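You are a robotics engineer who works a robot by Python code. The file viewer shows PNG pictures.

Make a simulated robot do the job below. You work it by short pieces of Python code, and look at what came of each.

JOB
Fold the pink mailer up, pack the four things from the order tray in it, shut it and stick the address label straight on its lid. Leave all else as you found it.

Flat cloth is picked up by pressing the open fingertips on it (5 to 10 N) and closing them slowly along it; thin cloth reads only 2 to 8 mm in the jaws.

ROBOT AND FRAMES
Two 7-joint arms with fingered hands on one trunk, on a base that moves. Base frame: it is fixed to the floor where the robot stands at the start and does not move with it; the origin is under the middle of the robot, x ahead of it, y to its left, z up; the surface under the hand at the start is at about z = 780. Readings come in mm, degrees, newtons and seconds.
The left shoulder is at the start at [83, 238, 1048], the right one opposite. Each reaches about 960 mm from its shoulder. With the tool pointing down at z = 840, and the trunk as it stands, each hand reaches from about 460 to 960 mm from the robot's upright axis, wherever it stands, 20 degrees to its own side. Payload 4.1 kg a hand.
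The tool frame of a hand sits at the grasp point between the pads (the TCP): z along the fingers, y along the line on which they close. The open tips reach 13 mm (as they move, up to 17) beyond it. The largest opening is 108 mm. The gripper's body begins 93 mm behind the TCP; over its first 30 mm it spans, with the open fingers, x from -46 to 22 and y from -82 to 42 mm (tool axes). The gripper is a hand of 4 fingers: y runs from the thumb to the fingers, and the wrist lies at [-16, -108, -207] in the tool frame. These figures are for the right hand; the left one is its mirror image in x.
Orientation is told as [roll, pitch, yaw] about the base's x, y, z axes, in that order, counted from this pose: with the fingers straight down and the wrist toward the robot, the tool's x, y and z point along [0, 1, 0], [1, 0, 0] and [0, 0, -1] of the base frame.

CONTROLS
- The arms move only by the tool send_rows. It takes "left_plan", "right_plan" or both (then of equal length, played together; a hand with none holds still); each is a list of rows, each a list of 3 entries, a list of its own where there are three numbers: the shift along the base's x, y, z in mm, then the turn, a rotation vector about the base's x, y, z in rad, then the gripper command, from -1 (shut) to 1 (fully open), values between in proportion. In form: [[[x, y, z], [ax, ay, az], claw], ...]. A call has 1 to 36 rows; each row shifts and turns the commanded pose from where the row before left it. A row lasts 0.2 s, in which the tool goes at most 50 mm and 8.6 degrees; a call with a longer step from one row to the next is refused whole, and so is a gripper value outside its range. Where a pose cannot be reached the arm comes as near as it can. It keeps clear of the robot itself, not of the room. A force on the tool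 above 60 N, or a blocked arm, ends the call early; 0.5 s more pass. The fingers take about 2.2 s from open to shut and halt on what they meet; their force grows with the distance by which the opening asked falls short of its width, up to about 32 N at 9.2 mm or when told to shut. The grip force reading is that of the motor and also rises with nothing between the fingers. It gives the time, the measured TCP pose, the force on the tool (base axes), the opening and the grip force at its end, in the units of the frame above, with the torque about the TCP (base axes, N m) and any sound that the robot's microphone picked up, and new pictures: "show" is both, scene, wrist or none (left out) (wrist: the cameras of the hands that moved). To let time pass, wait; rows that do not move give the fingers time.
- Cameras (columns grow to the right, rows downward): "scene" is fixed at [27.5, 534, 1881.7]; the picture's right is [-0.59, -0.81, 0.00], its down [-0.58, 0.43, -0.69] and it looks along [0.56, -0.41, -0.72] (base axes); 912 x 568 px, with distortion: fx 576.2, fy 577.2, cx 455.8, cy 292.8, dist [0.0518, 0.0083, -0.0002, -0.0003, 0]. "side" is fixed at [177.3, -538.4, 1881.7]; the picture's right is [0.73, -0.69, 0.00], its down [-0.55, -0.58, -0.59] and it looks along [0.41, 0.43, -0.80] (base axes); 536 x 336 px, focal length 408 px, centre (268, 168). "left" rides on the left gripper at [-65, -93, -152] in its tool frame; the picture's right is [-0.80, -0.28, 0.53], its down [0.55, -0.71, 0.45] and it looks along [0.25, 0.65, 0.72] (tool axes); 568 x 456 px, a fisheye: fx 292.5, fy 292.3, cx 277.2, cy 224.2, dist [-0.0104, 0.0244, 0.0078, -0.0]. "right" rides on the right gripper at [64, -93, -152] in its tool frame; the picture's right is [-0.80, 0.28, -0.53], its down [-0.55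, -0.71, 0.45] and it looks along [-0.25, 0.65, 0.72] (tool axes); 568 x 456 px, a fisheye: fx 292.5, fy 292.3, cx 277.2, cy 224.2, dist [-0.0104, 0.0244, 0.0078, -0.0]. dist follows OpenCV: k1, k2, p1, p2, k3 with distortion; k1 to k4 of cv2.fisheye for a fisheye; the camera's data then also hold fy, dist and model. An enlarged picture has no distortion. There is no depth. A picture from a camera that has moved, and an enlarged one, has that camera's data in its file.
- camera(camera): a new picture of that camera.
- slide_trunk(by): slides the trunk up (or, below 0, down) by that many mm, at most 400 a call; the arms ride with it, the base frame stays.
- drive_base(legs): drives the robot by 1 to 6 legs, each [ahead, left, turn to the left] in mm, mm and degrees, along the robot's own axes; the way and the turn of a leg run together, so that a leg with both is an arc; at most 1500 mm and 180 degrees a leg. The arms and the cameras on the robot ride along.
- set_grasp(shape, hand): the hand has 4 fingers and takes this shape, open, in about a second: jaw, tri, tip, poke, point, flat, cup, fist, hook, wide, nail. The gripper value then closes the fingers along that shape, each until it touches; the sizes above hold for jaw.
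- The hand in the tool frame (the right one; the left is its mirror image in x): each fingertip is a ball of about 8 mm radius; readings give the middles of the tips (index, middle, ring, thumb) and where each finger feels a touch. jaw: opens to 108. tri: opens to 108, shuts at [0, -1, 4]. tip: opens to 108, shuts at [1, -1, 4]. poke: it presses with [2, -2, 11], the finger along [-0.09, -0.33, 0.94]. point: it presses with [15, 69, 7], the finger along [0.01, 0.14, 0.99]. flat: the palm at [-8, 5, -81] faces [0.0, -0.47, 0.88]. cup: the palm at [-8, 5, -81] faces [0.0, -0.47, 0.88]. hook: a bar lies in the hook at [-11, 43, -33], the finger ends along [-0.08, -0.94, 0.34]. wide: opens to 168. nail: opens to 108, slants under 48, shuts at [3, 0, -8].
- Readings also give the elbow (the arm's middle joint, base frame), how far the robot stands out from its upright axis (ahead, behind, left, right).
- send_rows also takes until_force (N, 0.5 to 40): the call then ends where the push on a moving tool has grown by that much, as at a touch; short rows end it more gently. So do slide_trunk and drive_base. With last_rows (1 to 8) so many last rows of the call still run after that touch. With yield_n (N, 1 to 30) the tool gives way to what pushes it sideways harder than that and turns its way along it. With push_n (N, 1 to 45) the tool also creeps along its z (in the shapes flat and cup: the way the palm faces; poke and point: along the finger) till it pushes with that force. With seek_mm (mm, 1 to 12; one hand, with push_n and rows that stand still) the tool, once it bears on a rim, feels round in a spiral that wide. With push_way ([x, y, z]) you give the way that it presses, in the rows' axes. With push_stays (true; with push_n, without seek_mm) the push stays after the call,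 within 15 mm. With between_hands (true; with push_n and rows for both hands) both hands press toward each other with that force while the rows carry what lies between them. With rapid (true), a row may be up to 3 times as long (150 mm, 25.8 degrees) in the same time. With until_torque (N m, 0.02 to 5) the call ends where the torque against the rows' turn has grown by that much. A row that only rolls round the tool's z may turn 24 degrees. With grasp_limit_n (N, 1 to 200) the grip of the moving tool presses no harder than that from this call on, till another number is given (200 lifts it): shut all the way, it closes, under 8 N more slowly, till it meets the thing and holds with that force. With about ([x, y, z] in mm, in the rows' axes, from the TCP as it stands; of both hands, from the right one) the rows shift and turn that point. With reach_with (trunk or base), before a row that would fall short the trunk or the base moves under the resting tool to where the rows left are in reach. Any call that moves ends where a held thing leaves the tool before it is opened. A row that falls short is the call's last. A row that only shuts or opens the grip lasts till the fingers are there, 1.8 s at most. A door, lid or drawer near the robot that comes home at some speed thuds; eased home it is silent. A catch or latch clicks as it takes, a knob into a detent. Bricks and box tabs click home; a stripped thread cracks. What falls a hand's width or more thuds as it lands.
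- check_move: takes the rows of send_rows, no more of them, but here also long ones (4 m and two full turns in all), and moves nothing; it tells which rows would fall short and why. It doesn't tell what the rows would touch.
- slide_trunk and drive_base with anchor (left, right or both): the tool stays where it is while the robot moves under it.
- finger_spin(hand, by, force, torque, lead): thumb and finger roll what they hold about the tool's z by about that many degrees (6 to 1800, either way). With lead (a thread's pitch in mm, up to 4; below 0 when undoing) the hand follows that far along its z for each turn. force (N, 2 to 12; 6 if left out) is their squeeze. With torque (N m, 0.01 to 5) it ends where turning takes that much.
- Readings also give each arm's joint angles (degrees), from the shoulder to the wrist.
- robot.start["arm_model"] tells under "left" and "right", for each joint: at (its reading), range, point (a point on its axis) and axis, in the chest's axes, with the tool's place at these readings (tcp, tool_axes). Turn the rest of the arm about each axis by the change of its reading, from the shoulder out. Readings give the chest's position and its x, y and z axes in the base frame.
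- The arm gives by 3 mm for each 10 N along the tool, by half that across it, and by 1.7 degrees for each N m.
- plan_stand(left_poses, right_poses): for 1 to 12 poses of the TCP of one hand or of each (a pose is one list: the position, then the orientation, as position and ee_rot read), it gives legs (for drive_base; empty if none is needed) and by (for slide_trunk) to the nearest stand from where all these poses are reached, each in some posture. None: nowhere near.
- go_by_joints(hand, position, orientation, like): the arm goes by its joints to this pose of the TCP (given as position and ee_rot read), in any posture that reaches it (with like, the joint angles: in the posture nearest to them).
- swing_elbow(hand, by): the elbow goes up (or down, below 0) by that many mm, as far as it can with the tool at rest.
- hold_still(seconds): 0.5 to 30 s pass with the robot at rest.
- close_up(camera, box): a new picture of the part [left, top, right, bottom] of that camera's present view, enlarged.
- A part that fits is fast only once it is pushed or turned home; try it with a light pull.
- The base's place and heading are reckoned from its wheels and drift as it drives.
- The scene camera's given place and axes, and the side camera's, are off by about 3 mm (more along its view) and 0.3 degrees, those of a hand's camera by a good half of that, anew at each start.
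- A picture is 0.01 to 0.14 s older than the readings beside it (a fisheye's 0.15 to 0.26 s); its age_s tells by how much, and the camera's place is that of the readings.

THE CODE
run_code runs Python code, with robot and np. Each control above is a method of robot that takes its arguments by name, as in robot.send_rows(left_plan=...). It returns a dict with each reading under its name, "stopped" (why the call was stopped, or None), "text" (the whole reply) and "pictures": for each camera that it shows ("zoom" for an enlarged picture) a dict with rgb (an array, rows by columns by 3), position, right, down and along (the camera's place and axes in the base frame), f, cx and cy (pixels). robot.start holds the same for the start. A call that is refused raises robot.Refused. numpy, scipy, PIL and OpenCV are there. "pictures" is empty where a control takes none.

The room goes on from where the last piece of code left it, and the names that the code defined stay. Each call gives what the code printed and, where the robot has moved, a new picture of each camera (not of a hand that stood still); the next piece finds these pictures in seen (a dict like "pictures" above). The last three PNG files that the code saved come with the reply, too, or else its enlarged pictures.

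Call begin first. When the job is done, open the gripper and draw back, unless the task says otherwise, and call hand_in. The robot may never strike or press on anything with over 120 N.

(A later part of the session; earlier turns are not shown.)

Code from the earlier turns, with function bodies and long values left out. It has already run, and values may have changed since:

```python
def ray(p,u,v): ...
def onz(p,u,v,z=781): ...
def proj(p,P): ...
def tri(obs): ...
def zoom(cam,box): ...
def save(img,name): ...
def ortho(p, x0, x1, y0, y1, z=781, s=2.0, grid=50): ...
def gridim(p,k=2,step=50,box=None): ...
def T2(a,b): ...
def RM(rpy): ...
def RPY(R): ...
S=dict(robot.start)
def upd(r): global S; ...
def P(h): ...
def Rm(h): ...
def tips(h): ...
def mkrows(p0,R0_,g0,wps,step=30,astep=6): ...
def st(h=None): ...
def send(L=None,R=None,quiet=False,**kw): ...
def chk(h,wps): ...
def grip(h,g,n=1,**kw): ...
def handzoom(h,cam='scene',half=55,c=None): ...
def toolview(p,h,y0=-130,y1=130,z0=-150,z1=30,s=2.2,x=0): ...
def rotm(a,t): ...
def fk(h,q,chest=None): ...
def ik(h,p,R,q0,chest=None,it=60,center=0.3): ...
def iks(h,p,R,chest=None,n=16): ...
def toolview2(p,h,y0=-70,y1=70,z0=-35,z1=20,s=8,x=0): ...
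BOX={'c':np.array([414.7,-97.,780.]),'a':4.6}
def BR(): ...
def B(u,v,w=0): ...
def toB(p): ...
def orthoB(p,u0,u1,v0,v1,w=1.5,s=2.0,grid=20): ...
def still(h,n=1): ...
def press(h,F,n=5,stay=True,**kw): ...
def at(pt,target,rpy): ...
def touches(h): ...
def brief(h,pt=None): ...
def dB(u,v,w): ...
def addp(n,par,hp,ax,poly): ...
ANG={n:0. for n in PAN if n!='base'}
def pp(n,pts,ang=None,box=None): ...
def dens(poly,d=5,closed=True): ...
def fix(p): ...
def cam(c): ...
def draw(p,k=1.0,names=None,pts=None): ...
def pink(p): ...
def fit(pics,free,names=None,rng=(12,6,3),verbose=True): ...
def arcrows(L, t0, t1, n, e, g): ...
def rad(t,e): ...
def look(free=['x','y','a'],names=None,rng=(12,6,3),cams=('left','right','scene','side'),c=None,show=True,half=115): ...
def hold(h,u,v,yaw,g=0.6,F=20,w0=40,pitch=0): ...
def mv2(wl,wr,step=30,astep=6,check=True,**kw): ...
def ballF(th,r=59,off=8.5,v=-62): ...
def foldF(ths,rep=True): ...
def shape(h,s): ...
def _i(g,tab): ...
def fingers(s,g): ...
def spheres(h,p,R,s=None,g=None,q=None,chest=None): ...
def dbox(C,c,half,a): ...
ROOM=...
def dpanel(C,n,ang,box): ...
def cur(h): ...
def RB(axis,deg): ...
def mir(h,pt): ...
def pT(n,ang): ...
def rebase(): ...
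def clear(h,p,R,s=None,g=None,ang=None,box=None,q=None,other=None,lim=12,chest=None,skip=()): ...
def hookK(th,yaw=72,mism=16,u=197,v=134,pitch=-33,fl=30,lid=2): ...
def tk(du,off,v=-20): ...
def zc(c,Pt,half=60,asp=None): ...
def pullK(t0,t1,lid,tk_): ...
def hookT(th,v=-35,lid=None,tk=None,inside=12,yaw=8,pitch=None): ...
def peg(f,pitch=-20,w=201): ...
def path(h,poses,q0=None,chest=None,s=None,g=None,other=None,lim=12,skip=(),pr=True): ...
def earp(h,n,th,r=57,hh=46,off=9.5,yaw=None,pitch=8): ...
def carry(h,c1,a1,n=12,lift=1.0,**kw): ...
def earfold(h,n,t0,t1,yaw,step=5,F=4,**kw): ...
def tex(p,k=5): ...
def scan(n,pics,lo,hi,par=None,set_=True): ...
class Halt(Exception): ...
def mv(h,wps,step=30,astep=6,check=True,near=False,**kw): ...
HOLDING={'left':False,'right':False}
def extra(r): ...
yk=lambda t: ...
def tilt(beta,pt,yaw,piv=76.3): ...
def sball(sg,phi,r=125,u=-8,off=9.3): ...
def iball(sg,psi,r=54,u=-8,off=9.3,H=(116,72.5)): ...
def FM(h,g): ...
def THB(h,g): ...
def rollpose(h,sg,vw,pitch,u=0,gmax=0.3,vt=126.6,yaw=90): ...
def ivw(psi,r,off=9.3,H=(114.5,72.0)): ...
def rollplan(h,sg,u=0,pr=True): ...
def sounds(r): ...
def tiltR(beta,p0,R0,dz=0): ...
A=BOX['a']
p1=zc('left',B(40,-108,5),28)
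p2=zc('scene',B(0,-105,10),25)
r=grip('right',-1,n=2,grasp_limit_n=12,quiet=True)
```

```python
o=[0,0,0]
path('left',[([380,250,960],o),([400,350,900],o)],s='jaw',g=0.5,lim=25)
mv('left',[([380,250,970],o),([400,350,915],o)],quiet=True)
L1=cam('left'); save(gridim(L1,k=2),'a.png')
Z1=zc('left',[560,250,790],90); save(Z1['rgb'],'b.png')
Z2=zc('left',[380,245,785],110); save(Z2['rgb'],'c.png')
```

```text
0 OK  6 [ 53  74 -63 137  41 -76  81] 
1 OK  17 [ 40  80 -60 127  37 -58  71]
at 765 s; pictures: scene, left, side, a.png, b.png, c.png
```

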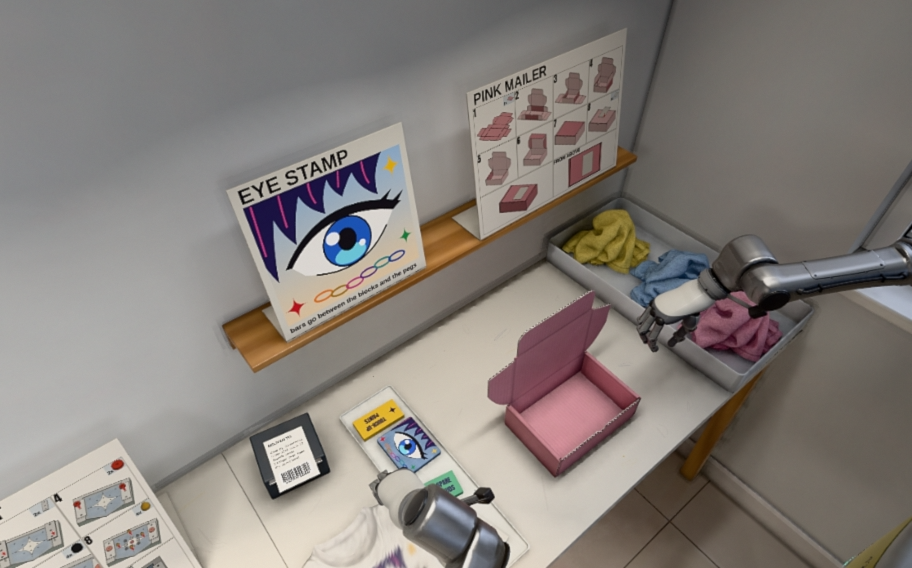

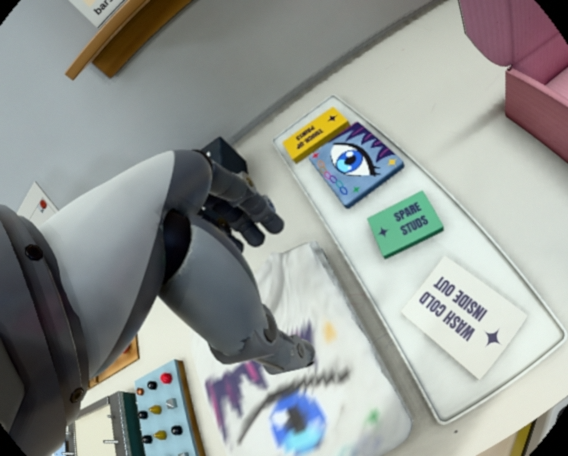

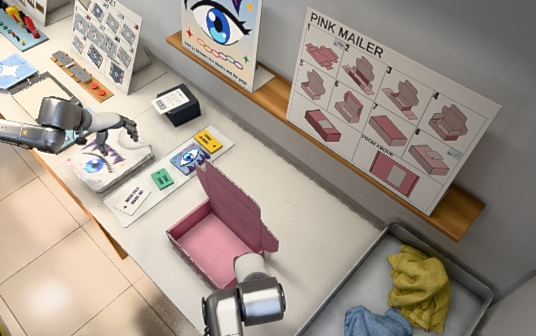

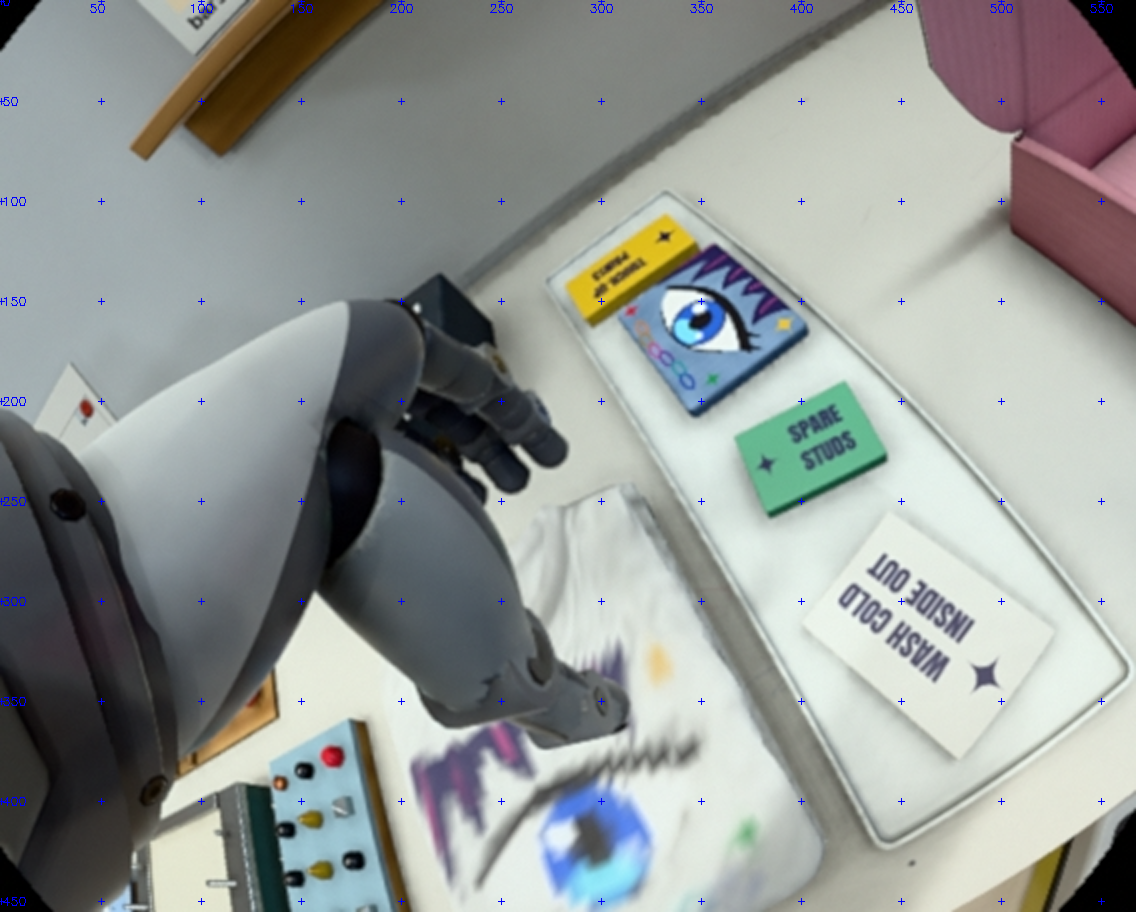

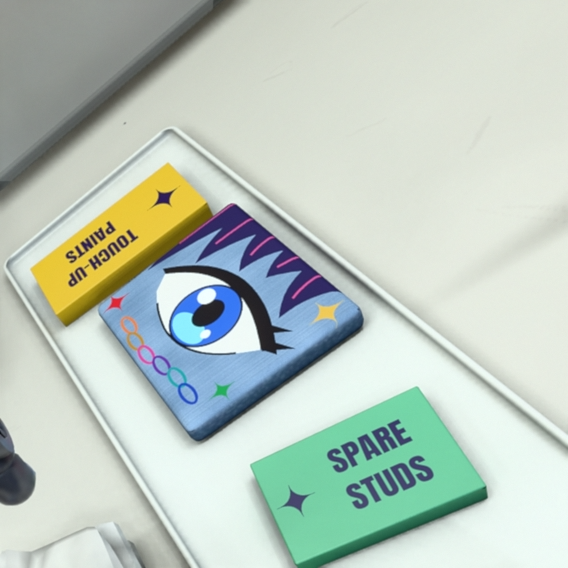

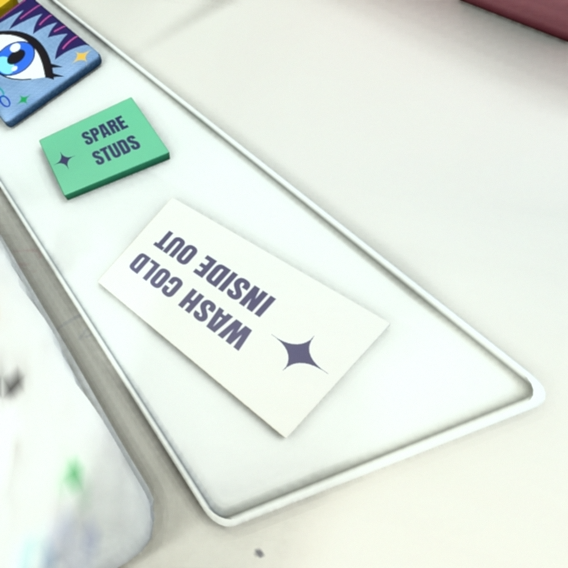

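```python
Z3=zc('side',[590,250,795],24); Z4=zc('side',[390,245,785],26)
save(np.vstack([gridim(Z3,k=2,step=50),gridim(Z4,k=2,step=50)]),'a.png')
Z5=zc('right',[390,245,785],50); save(gridim(Z5,k=2),'b.png')
Z6=zc('left',[340,245,785],75); save(gridim(Z6,k=2),'c.png')
```

```text
at 765 s; pictures: a.png, b.png, c.png
```

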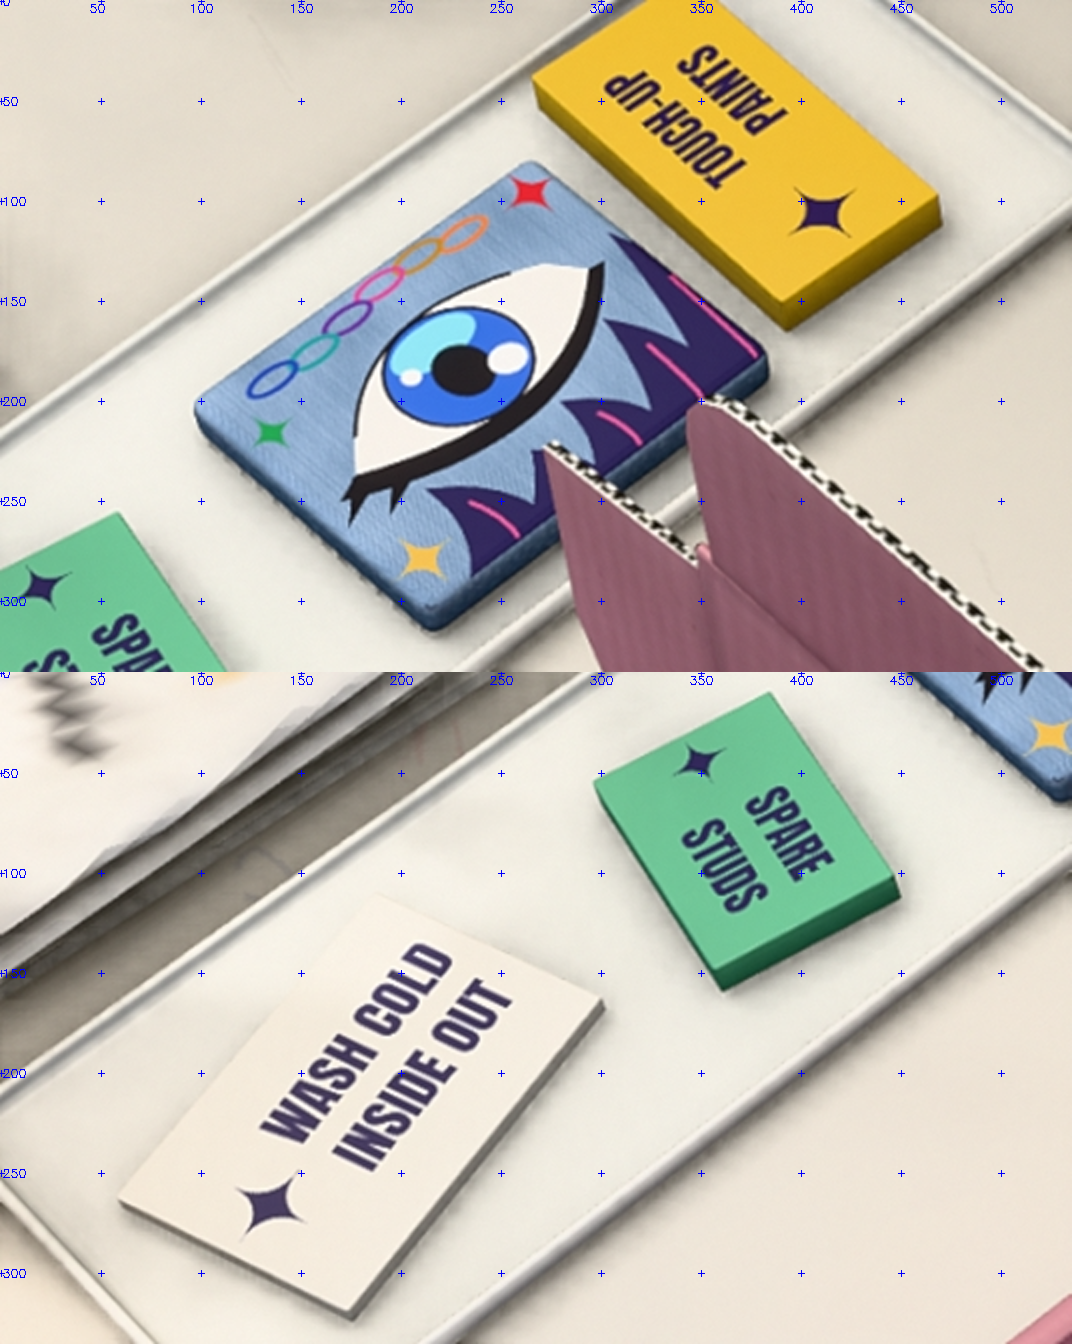

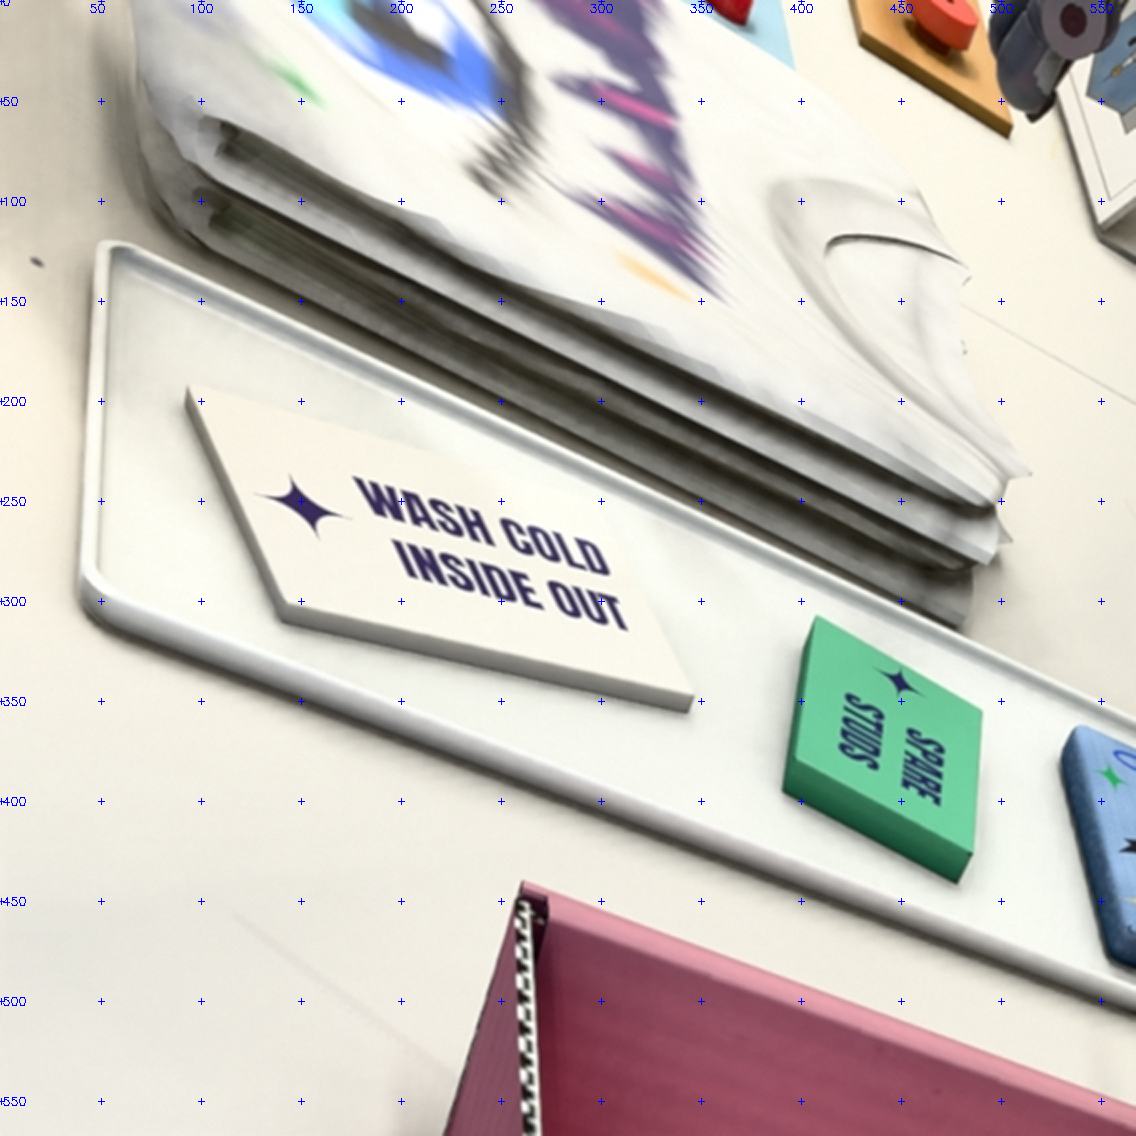

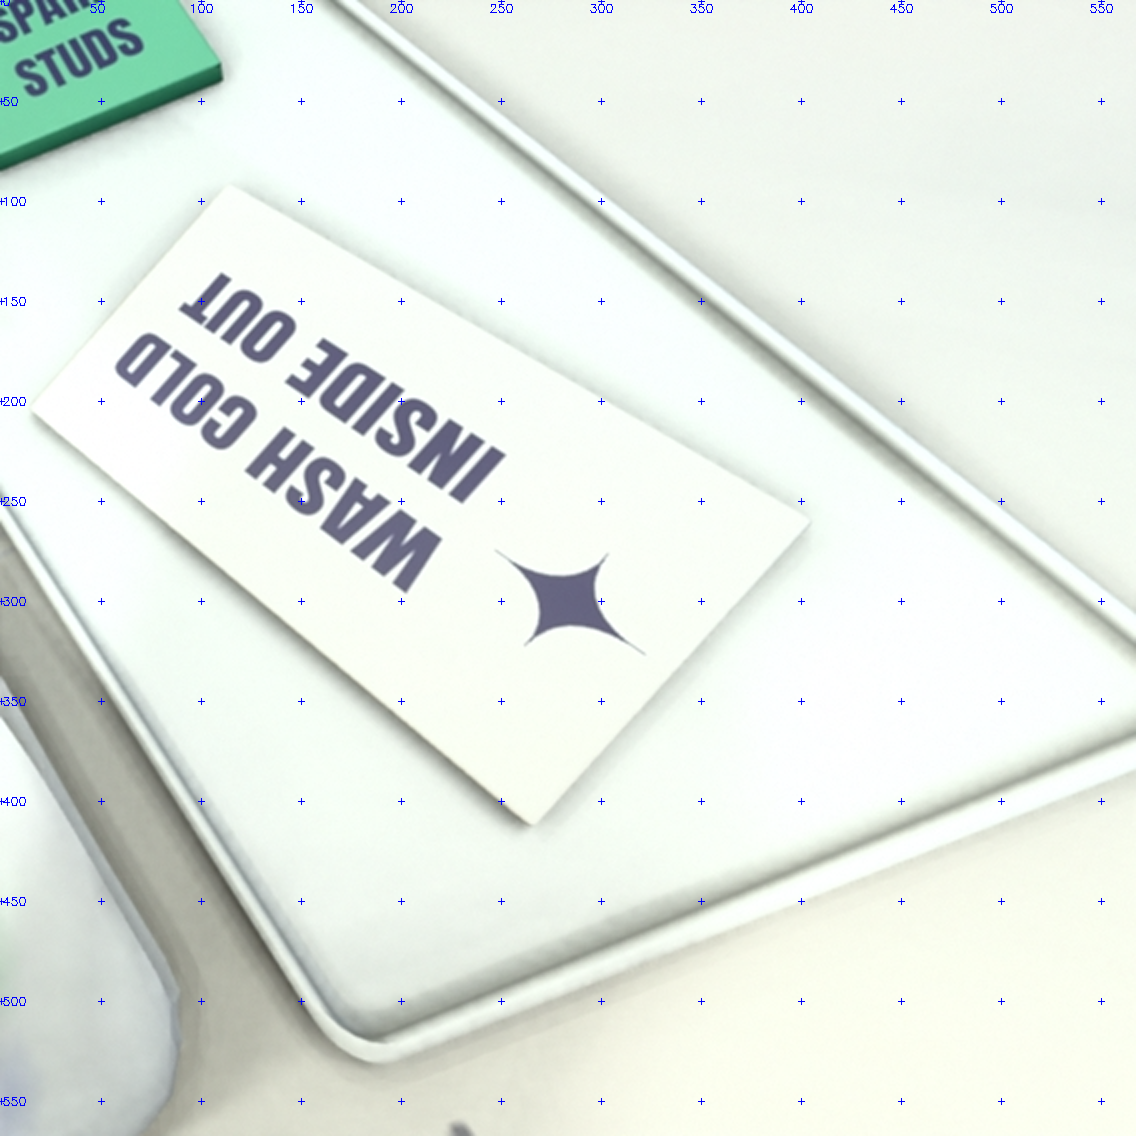

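```python
def T(name,obs):
    X,e=tri(obs); print(name,np.round(X,1),np.round(e,1)); return X
C={}
C['card']=[T('card FR',[(Z6,114,91.5),(Z4,301,163),(Z5,346.5,348)]),T('NR',[(Z6,405,260),(Z4,175,319),(Z5,142,301)]),T('NL',[(Z6,265.5,412.5),(Z4,59,263),(Z5,94,192.5)]),T('FL',[(Z6,15,204.5),(Z4,187,110)])]
C['green']=[T('green FR',[(Z2,133,97),(Z4,446,100),(Z5,485.5,426)]),T('NR',[(Z2,169,153),(Z4,359,148),(Z5,397,378)]),T('NL',[(Z2,64,192),(Z4,296.5,55.5),(Z5,408,307)]),T('FL',[(Z2,40,141),(Z4,384,9.5),(Z5,490.5,355)])]
C['blue']=[T('blue FR',[(Z1,232,202),(Z3,385,175)]),T('NR',[(Z1,363,310),(Z3,216,305)]),T('NL',[(Z1,190,431),(Z3,96,201)]),T('FL',[(Z1,97,297),(Z3,265,78)])]
C['yellow']=[T('yel FR',[(Z1,168,163),(Z3,468.5,97)]),T('NR',[(Z1,208,206),(Z3,390.5,150)]),T('NL',[(Z1,57,314),(Z3,266,38)])]
def vh(p,top,uv):
    d=ray(p,*uv); o=np.array(p['position']); t=((top-o)[:2]@d[:2])/(d[:2]@d[:2]); return top[2]-(o+d*t)[2]
def thick(p,X,uvt,uvb):
    d=ray(p,*uvt); o=np.array(p['position']); top=o+d*((X-o)@d); return vh(p,top,uvb)
print('card h',thick(Z5,C['card'][1],(142,301),(140,310.5)),'green h',thick(Z5,C['green'][1],(397,378),(390.5,394.5)),thick(Z4,C['green'][1],(359,148),(361.5,159)),'yellow h',thick(Z3,C['yellow'][1],(390.5,150),(393.5,165)),thick(Z1,C['yellow'][2],(57,314),(66,325)),'blue h',thick(Z3,C['blue'][1],(216,303),(217,316)))
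for n,z in (('card',788),('green',794),('blue',797),('yellow',799)):
    pass
print('tray corners',[np.round(onz(Z6,u,v,787),1) for u,v in [(188,525),(60,330),(400,445),(400,170)]], [np.round(onz(Z1,u,v,787),1) for u,v in [(172,127),(5,262),(300,230),(100,410)]])
```

```text
card FR [402.7 236.8 788.1] [0.5 1.1 0.8]
NR [308.9 203.5 787.8] [0.4 1.  0.8]
NL [285.6 268.8 787.8] [0.5 1.2 0.9]
FL [379.1 302.7 786.7] [0.2 0.2]
green FR [474.8 213.1 794.5] [0.5 0.3 0.6]
NR [426.7 221.1 793.2] [0.8 1.4 1.2]
NL [437.  288.4 794.9] [1.4 1.5 0.4]
FL [485.3 282.1 793.9] [0.6 0.7 0.9]
blue FR [628.6 213.1 794. ] [0.9 0.9]
NR [522.5 207.1 792.7] [0. 0.]
NL [517.5 295.6 794.3] [0.5 0.5]
FL [621.2 296.9 802. ] [1.7 1.7]
yel FR [688.9 222.5 795.1] [1. 1.]
NR [639.9 223.1 793.2] [0. 0.]
NL [639.4 321.7 795.3] [0.7 0.7]
card h 4.672136305553522 green h 9.799066086536413 9.391271891157885 yellow h 11.824012751512328 10.571629438835998 blue h 10.002640342921268
tray corners [array([266.6, 310.9, 787. ]), array([329. , 314.4, 787. ]), array([269.1, 243.4, 787. ]), array([332.2, 183.1, 787. ])] [array([728.9, 204.8, 787. ]), array([725.4, 336.2, 787. ]), array([590.4, 198.7, 787. ]), array([567.3, 328.3, 787. ])]
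at 765 s; pictures: none, as the robot has not moved
```

```python
ROOM['items']=([580,262,787],[110,55,8],2.7); ROOM['tray']=([498,259,783.5],[231,68,4],2.9); ROOM['shirt']=([390,445,800],[125,115,25],3)
ob=[0,0,-87.5]
path('left',[([480,300,930],[0,0,-45]),([567,262,860],ob),([567,262,800],ob)],s='jaw',g=1,lim=20,other=cur('right'))
mv('left',[([480,300,930],[0,0,-45],1.0),([567,262,850],ob,1.0)],quiet=True)
print(S['left_fingertips'], tips('left'))
L2=cam('left')
save(ortho(L2,500,720,180,345,794,4),'a.png')
Z7=zc('scene',[572,258,790],28); save(Z7['rgb'],'b.png')
```

```text
0 OK  37 [ 49  69 -49 107  81 -53   0] 
1 OK  35 [ 62  40 -45  55 101 -80 -70] 
2 OK  36 [ 59  35 -42  46  96 -79 -77] indexT/items:-2 midT/tray:0 midT/table:8
[[-9.4, 61.2, 4.3], [10.5, 61.9, 4.1], [28.0, 61.8, 1.2], [6.6, -60.4, 2.1]] [[561.1 201.2 845.6]
 [581.  201.4 845.8]
 [598.5 202.3 848.7]
 [571.8 323.4 847. ]]
at 769 s; pictures: scene, left, side, a.png, b.png
```

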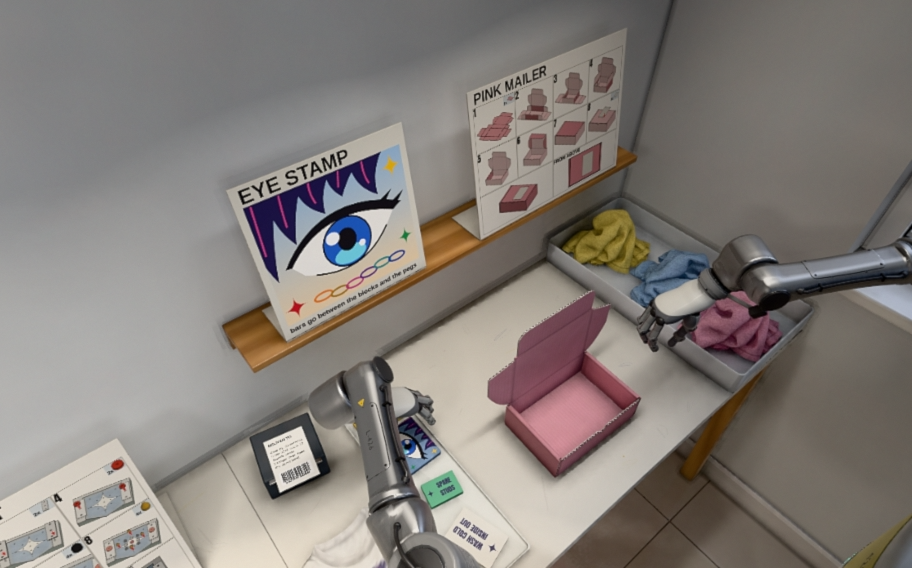

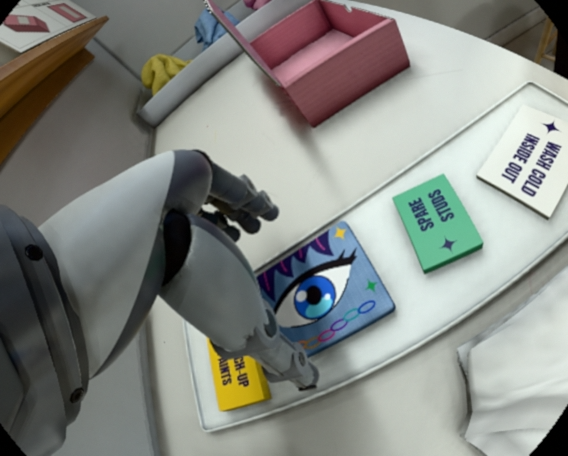

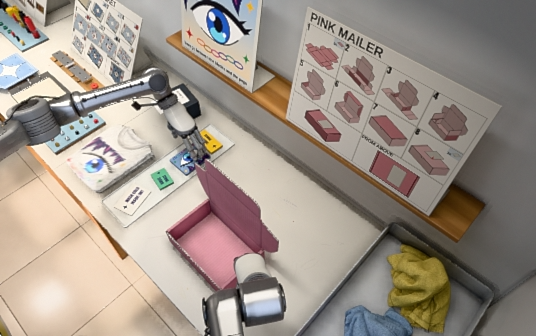

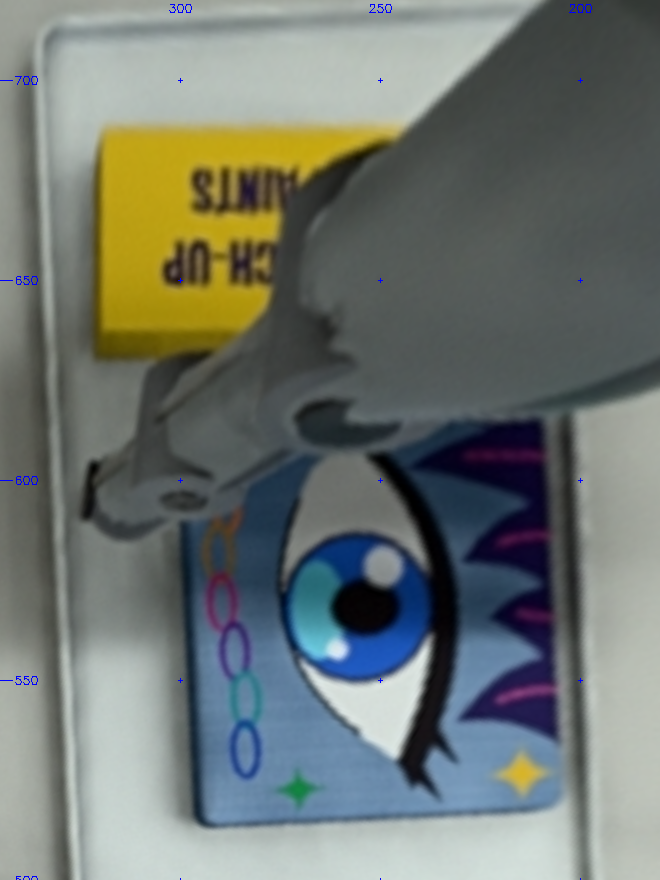

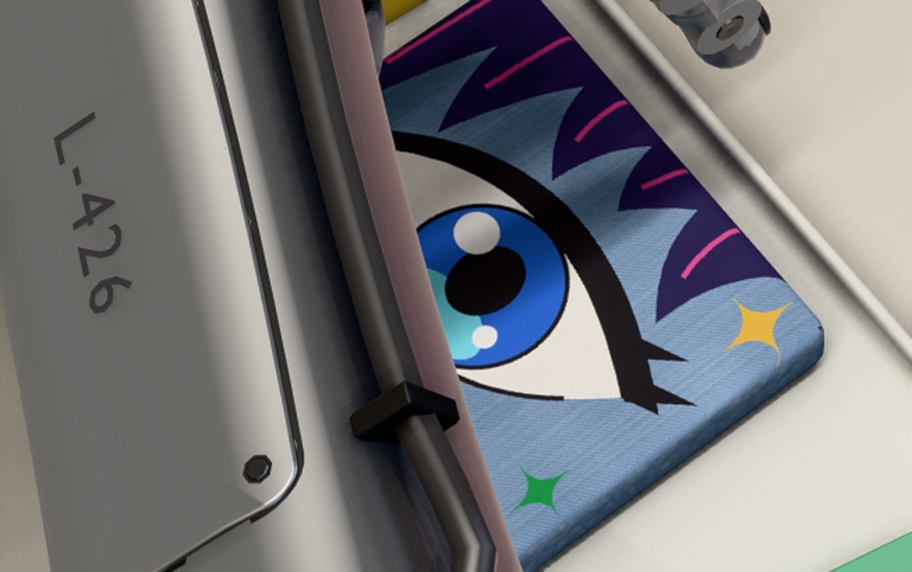

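```python
mv('left',[([568,256,815],ob)],quiet=True)
r=mv('left',[([568,256,800.5],ob)],step=3,until_force=2,quiet=True); print(P('left'),S['left_contact_force'],tips('left'))
r=mv('left',[([567.6,270.5,800.5],ob)],step=2,until_force=3,quiet=True); print(P('left'),S['left_contact_force'],S['left_touch'] if 'left_touch' in S else None,tips('left'))
mv('left',[([567.8,266,803],ob),([567,262,830],ob,0.82)],step=8,quiet=True)
L2=cam('left')
save(ortho(L2,500,720,180,345,794,4),'a.png'); print(tips('left'))
```

```text
[568.  256.2 800.2] [-0.4, -0.4, 0.0] [[561.5 194.6 795.8]
 [581.4 194.9 796. ]
 [598.9 195.8 798.9]
 [571.8 316.8 798.2]]
[567.5 270.2 800.3] [-0.3, 0.1, -0.3] None [[561.7 208.  795.8]
 [580.8 208.8 796.6]
 [598.3 209.7 799.4]
 [571.3 330.8 797.7]]
[[560.  212.3 823. ]
 [578.7 207.6 826.6]
 [596.4 205.4 828.9]
 [569.5 312.9 825.7]]
at 776 s; pictures: scene, left, side, a.png
```

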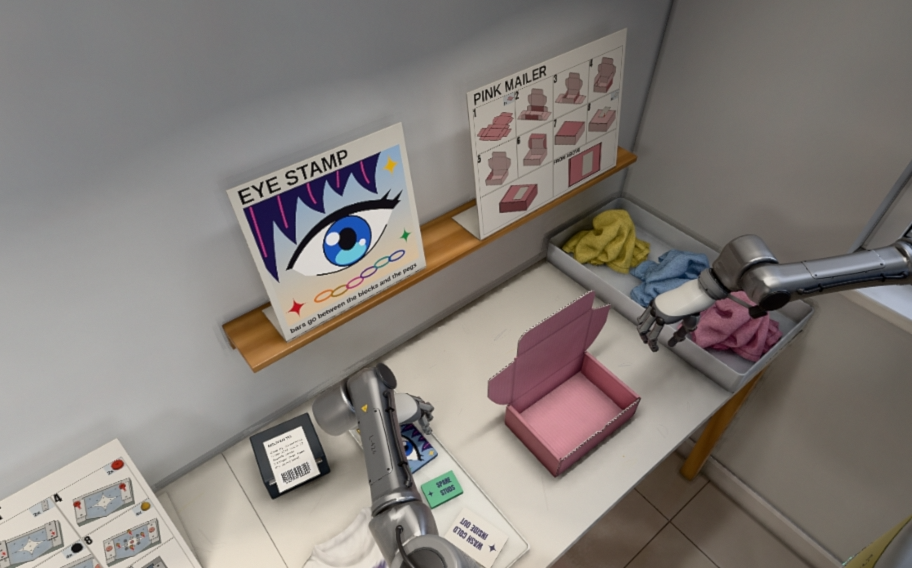

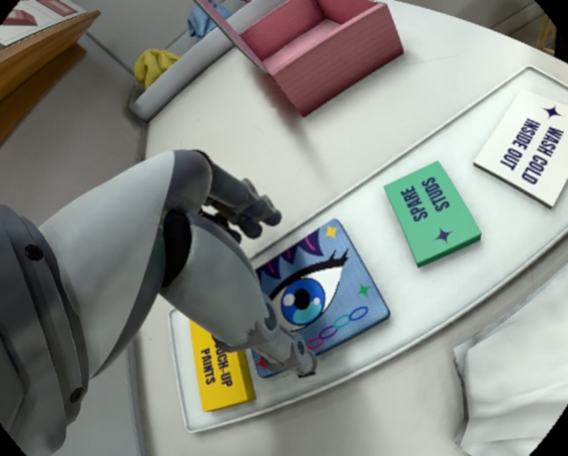

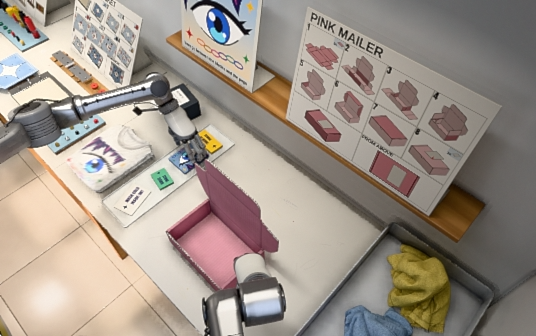

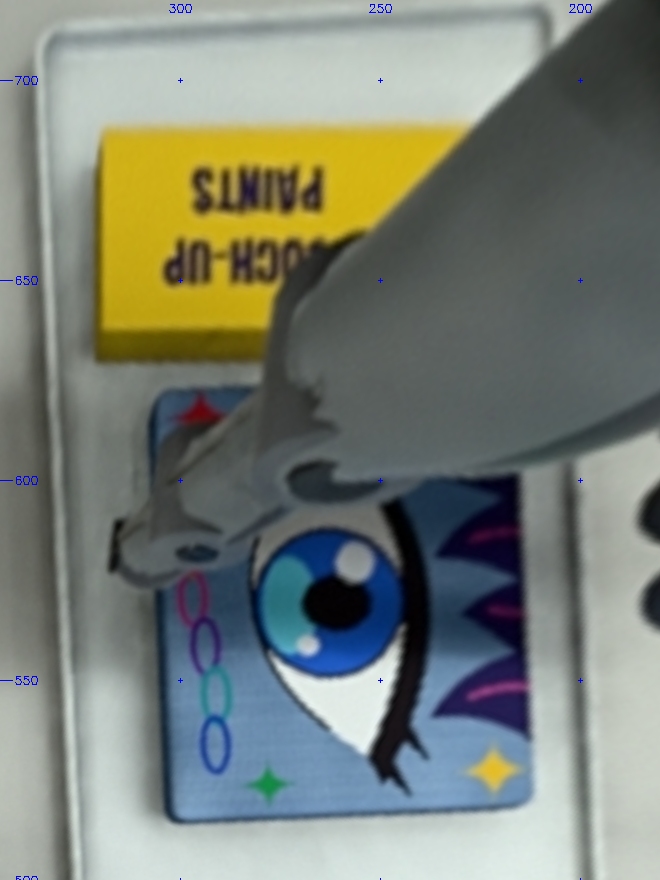

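```python
def tb(h): print(h[0].upper(),np.round(P(h),1),'F',S[h+'_contact_force'],'w',S[h+'_gripper_width'],'gf',S.get(h+'_grip_force'),'touch',[None if t is None else np.round(B(*t),1).tolist() for t in (touches(h) or [])])
ob=[0,1.0,-87.8]
mv('left',[([566,260.5,812],ob,0.8),(None,None,0.8,3)],quiet=True); print(tips('left'))
r=mv('left',[([566,260.5,792],ob)],step=2,until_force=2,quiet=True); tb('left'); print(tips('left'))
```

```text
[[561.9 204.9 806.5]
 [578.8 205.7 808. ]
 [598.  205.1 810.7]
 [573.6 316.7 810.5]]
   >> stopped in row 8 (left hand): the force on the tool changed by as much as was asked; the commanded pose now lies on the row's line, as far along as the tool got
L [564.3 260.  801. ] F [0.1, -0.3, -0.2] w 95.6 gf 0.1 touch []
[[559.1 203.7 795.5]
 [575.4 204.6 796.1]
 [594.6 204.  798.8]
 [569.9 316.4 800.2]]
at 779 s; pictures: scene, left, side
```

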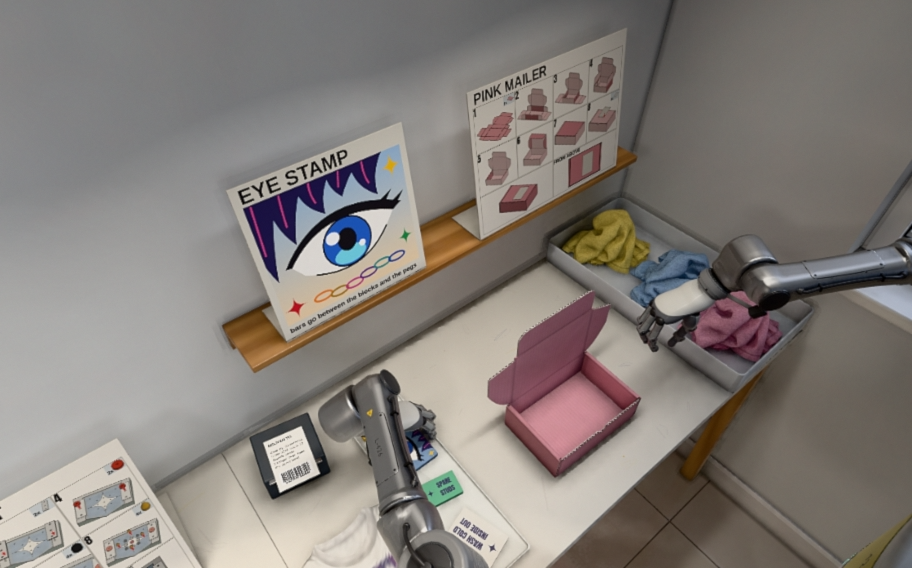

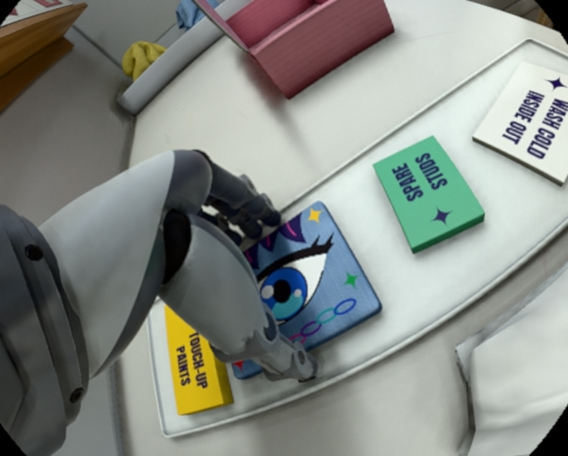

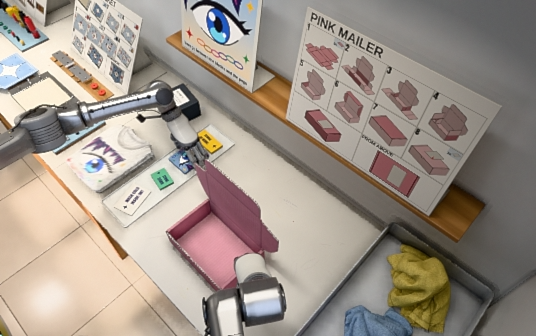

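```python
ob=[0,-1.3,-87.8]
mv('left',[([566,261,803],ob,0.8,3)],quiet=True)
r=mv('left',[([566,261,792],ob)],step=1.5,until_force=3.5,quiet=True); tb('left'); print(tips('left'))
t=tips('left')
a=zc('left',t[0],30); b=zc('left',t[3],35); c=zc('right',t[1],25); 
save(np.hstack([a['rgb'],b['rgb']]),'a.png'); save(zc('side',t[1],12)['rgb'],'b.png'); save(zc('scene',t[1],18)['rgb'],'c.png')
```

```text
>> stopped in row 7 (left hand): the force on the tool changed by as much as was asked; the commanded pose now lies on the row's line, as far along as the tool got
L [566.3 261.7 796.4] F [0.4, 0.1, 0.5] w 95.1 gf 0.1 touch []
[[559.8 205.  794. ]
 [577.7 206.2 794.3]
 [596.9 205.8 797. ]
 [571.6 318.  792.8]]
at 782 s; pictures: scene, left, side, a.png, b.png, c.png
```

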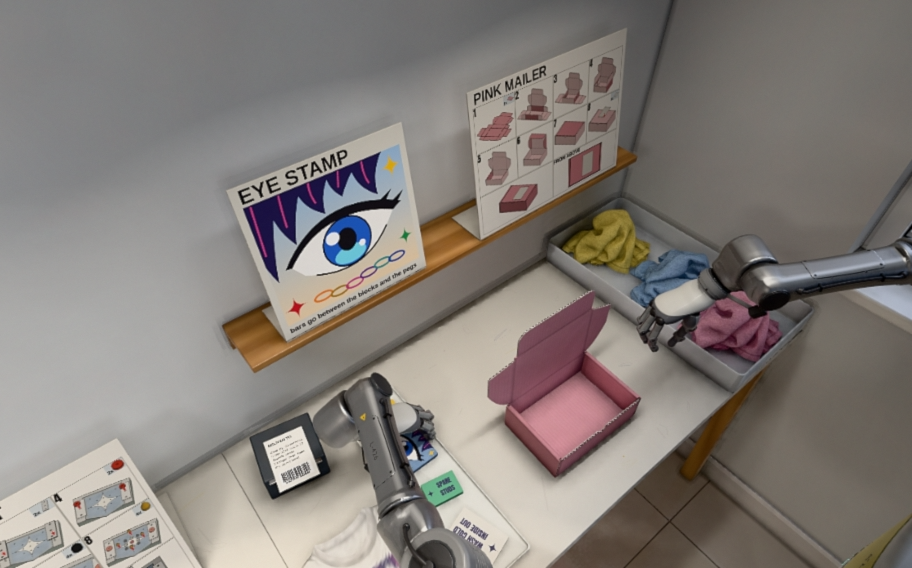

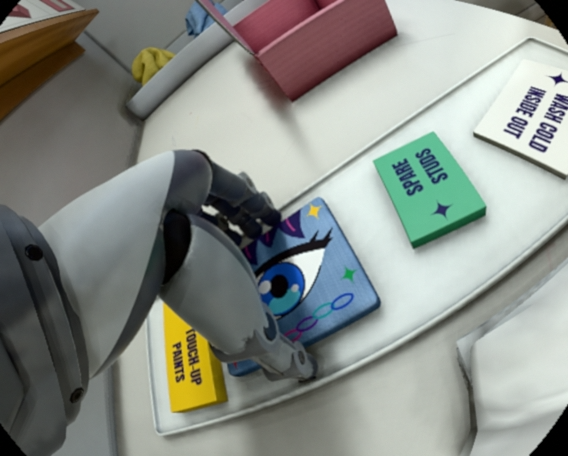

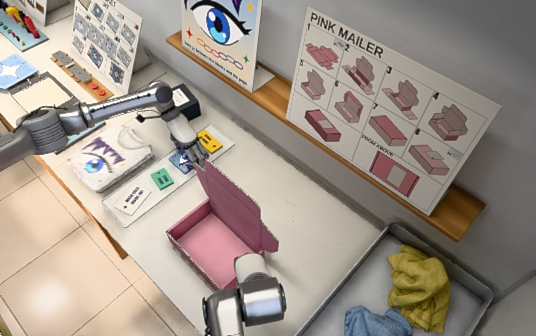

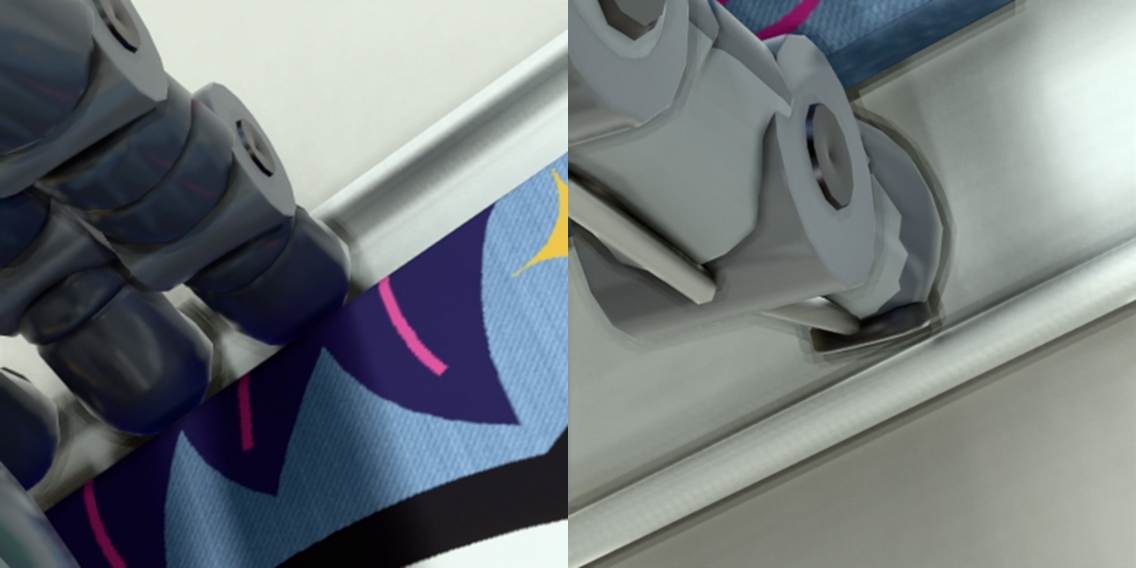

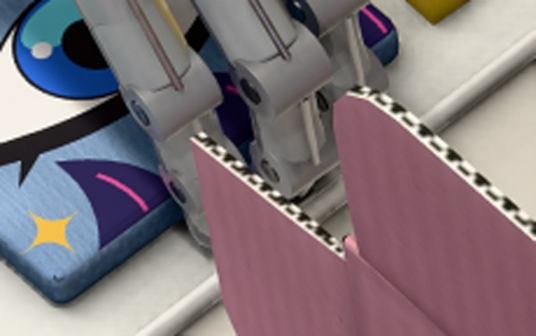

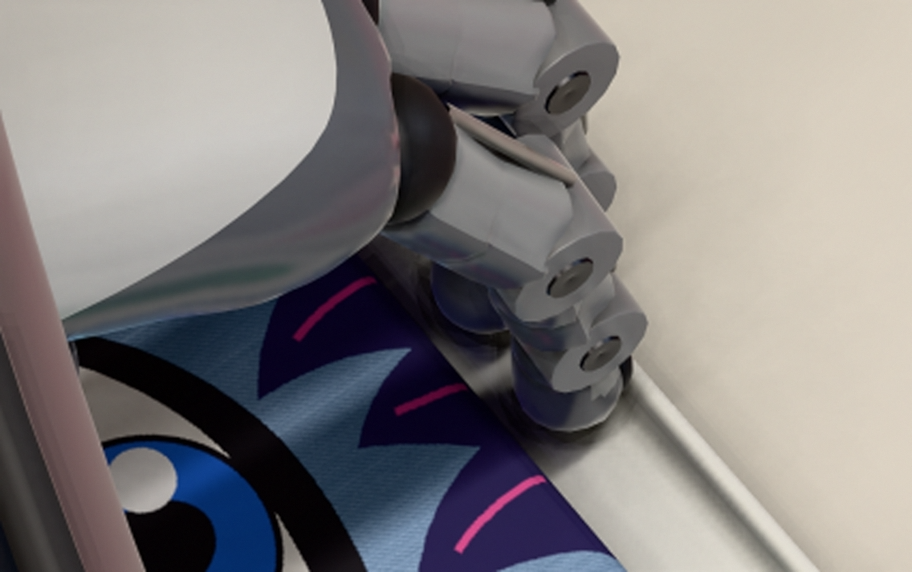

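```python
mv('left',[([566,262.5,797.5],ob,0.7,2),(None,None,0.7,3)],quiet=True); tb('left'); print(tips('left'))
r=mv('left',[([566,262.5,791],ob)],step=1.5,until_force=3.5,quiet=True); tb('left'); print(tips('left'))
grip('left',-1,n=1,grasp_limit_n=8,quiet=True); HOLDING['left']=True; tb('left'); print(tips('left'))
mv('left',[(P('left')+[0,0,14],None)],step=4,quiet=True,until_force=5); tb('left')
t=tips('left')
save(zc('left',P('left'),110)['rgb'],'a.png'); save(zc('right',P('left'),40)['rgb'],'b.png')
```

```text
L [566.2 262.8 798.1] F [-0.2, -0.7, -0.2] w 93.4 gf 0.0 touch []
[[559.1 208.1 795.4]
 [579.1 209.2 794.4]
 [597.2 208.9 799.6]
 [569.5 317.  793.9]]
   >> stopped in row 5 (left hand): the force on the tool changed by as much as was asked; the commanded pose now lies on the row's line, as far along as the tool got
L [566.4 261.9 796. ] F [0.6, -0.1, 0.8] w 92.8 gf 0.0 touch [None, None, None, [567.9, 321.4, 783.8]]
[[559.3 207.2 793.2]
 [579.3 208.3 792.2]
 [597.4 208.  797.3]
 [569.7 316.1 791.9]]
L [566.4 261.7 795.9] F [-0.6, -0.1, 0.6] w 85.0 gf 7.7 touch [[558.6, 218.5, 792.7], [578.8, 213.7, 787.1], [596.1, 218.9, 797.0], [570.4, 310.6, 790.7]]
[[559.6 211.4 792.8]
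 [578.2 212.4 792.6]
 [596.4 213.3 797. ]
 [571.1 314.5 792.3]]
L [566.2 261.8 808.7] F [0.3, -0.2, -0.8] w 87.4 gf 7.9 touch [[558.8, 217.5, 804.8], [578.0, 218.4, 805.8], [596.2, 218.2, 809.4], [570.5, 308.3, 806.3]]
at 787 s; pictures: scene, left, side, a.png, b.png
```

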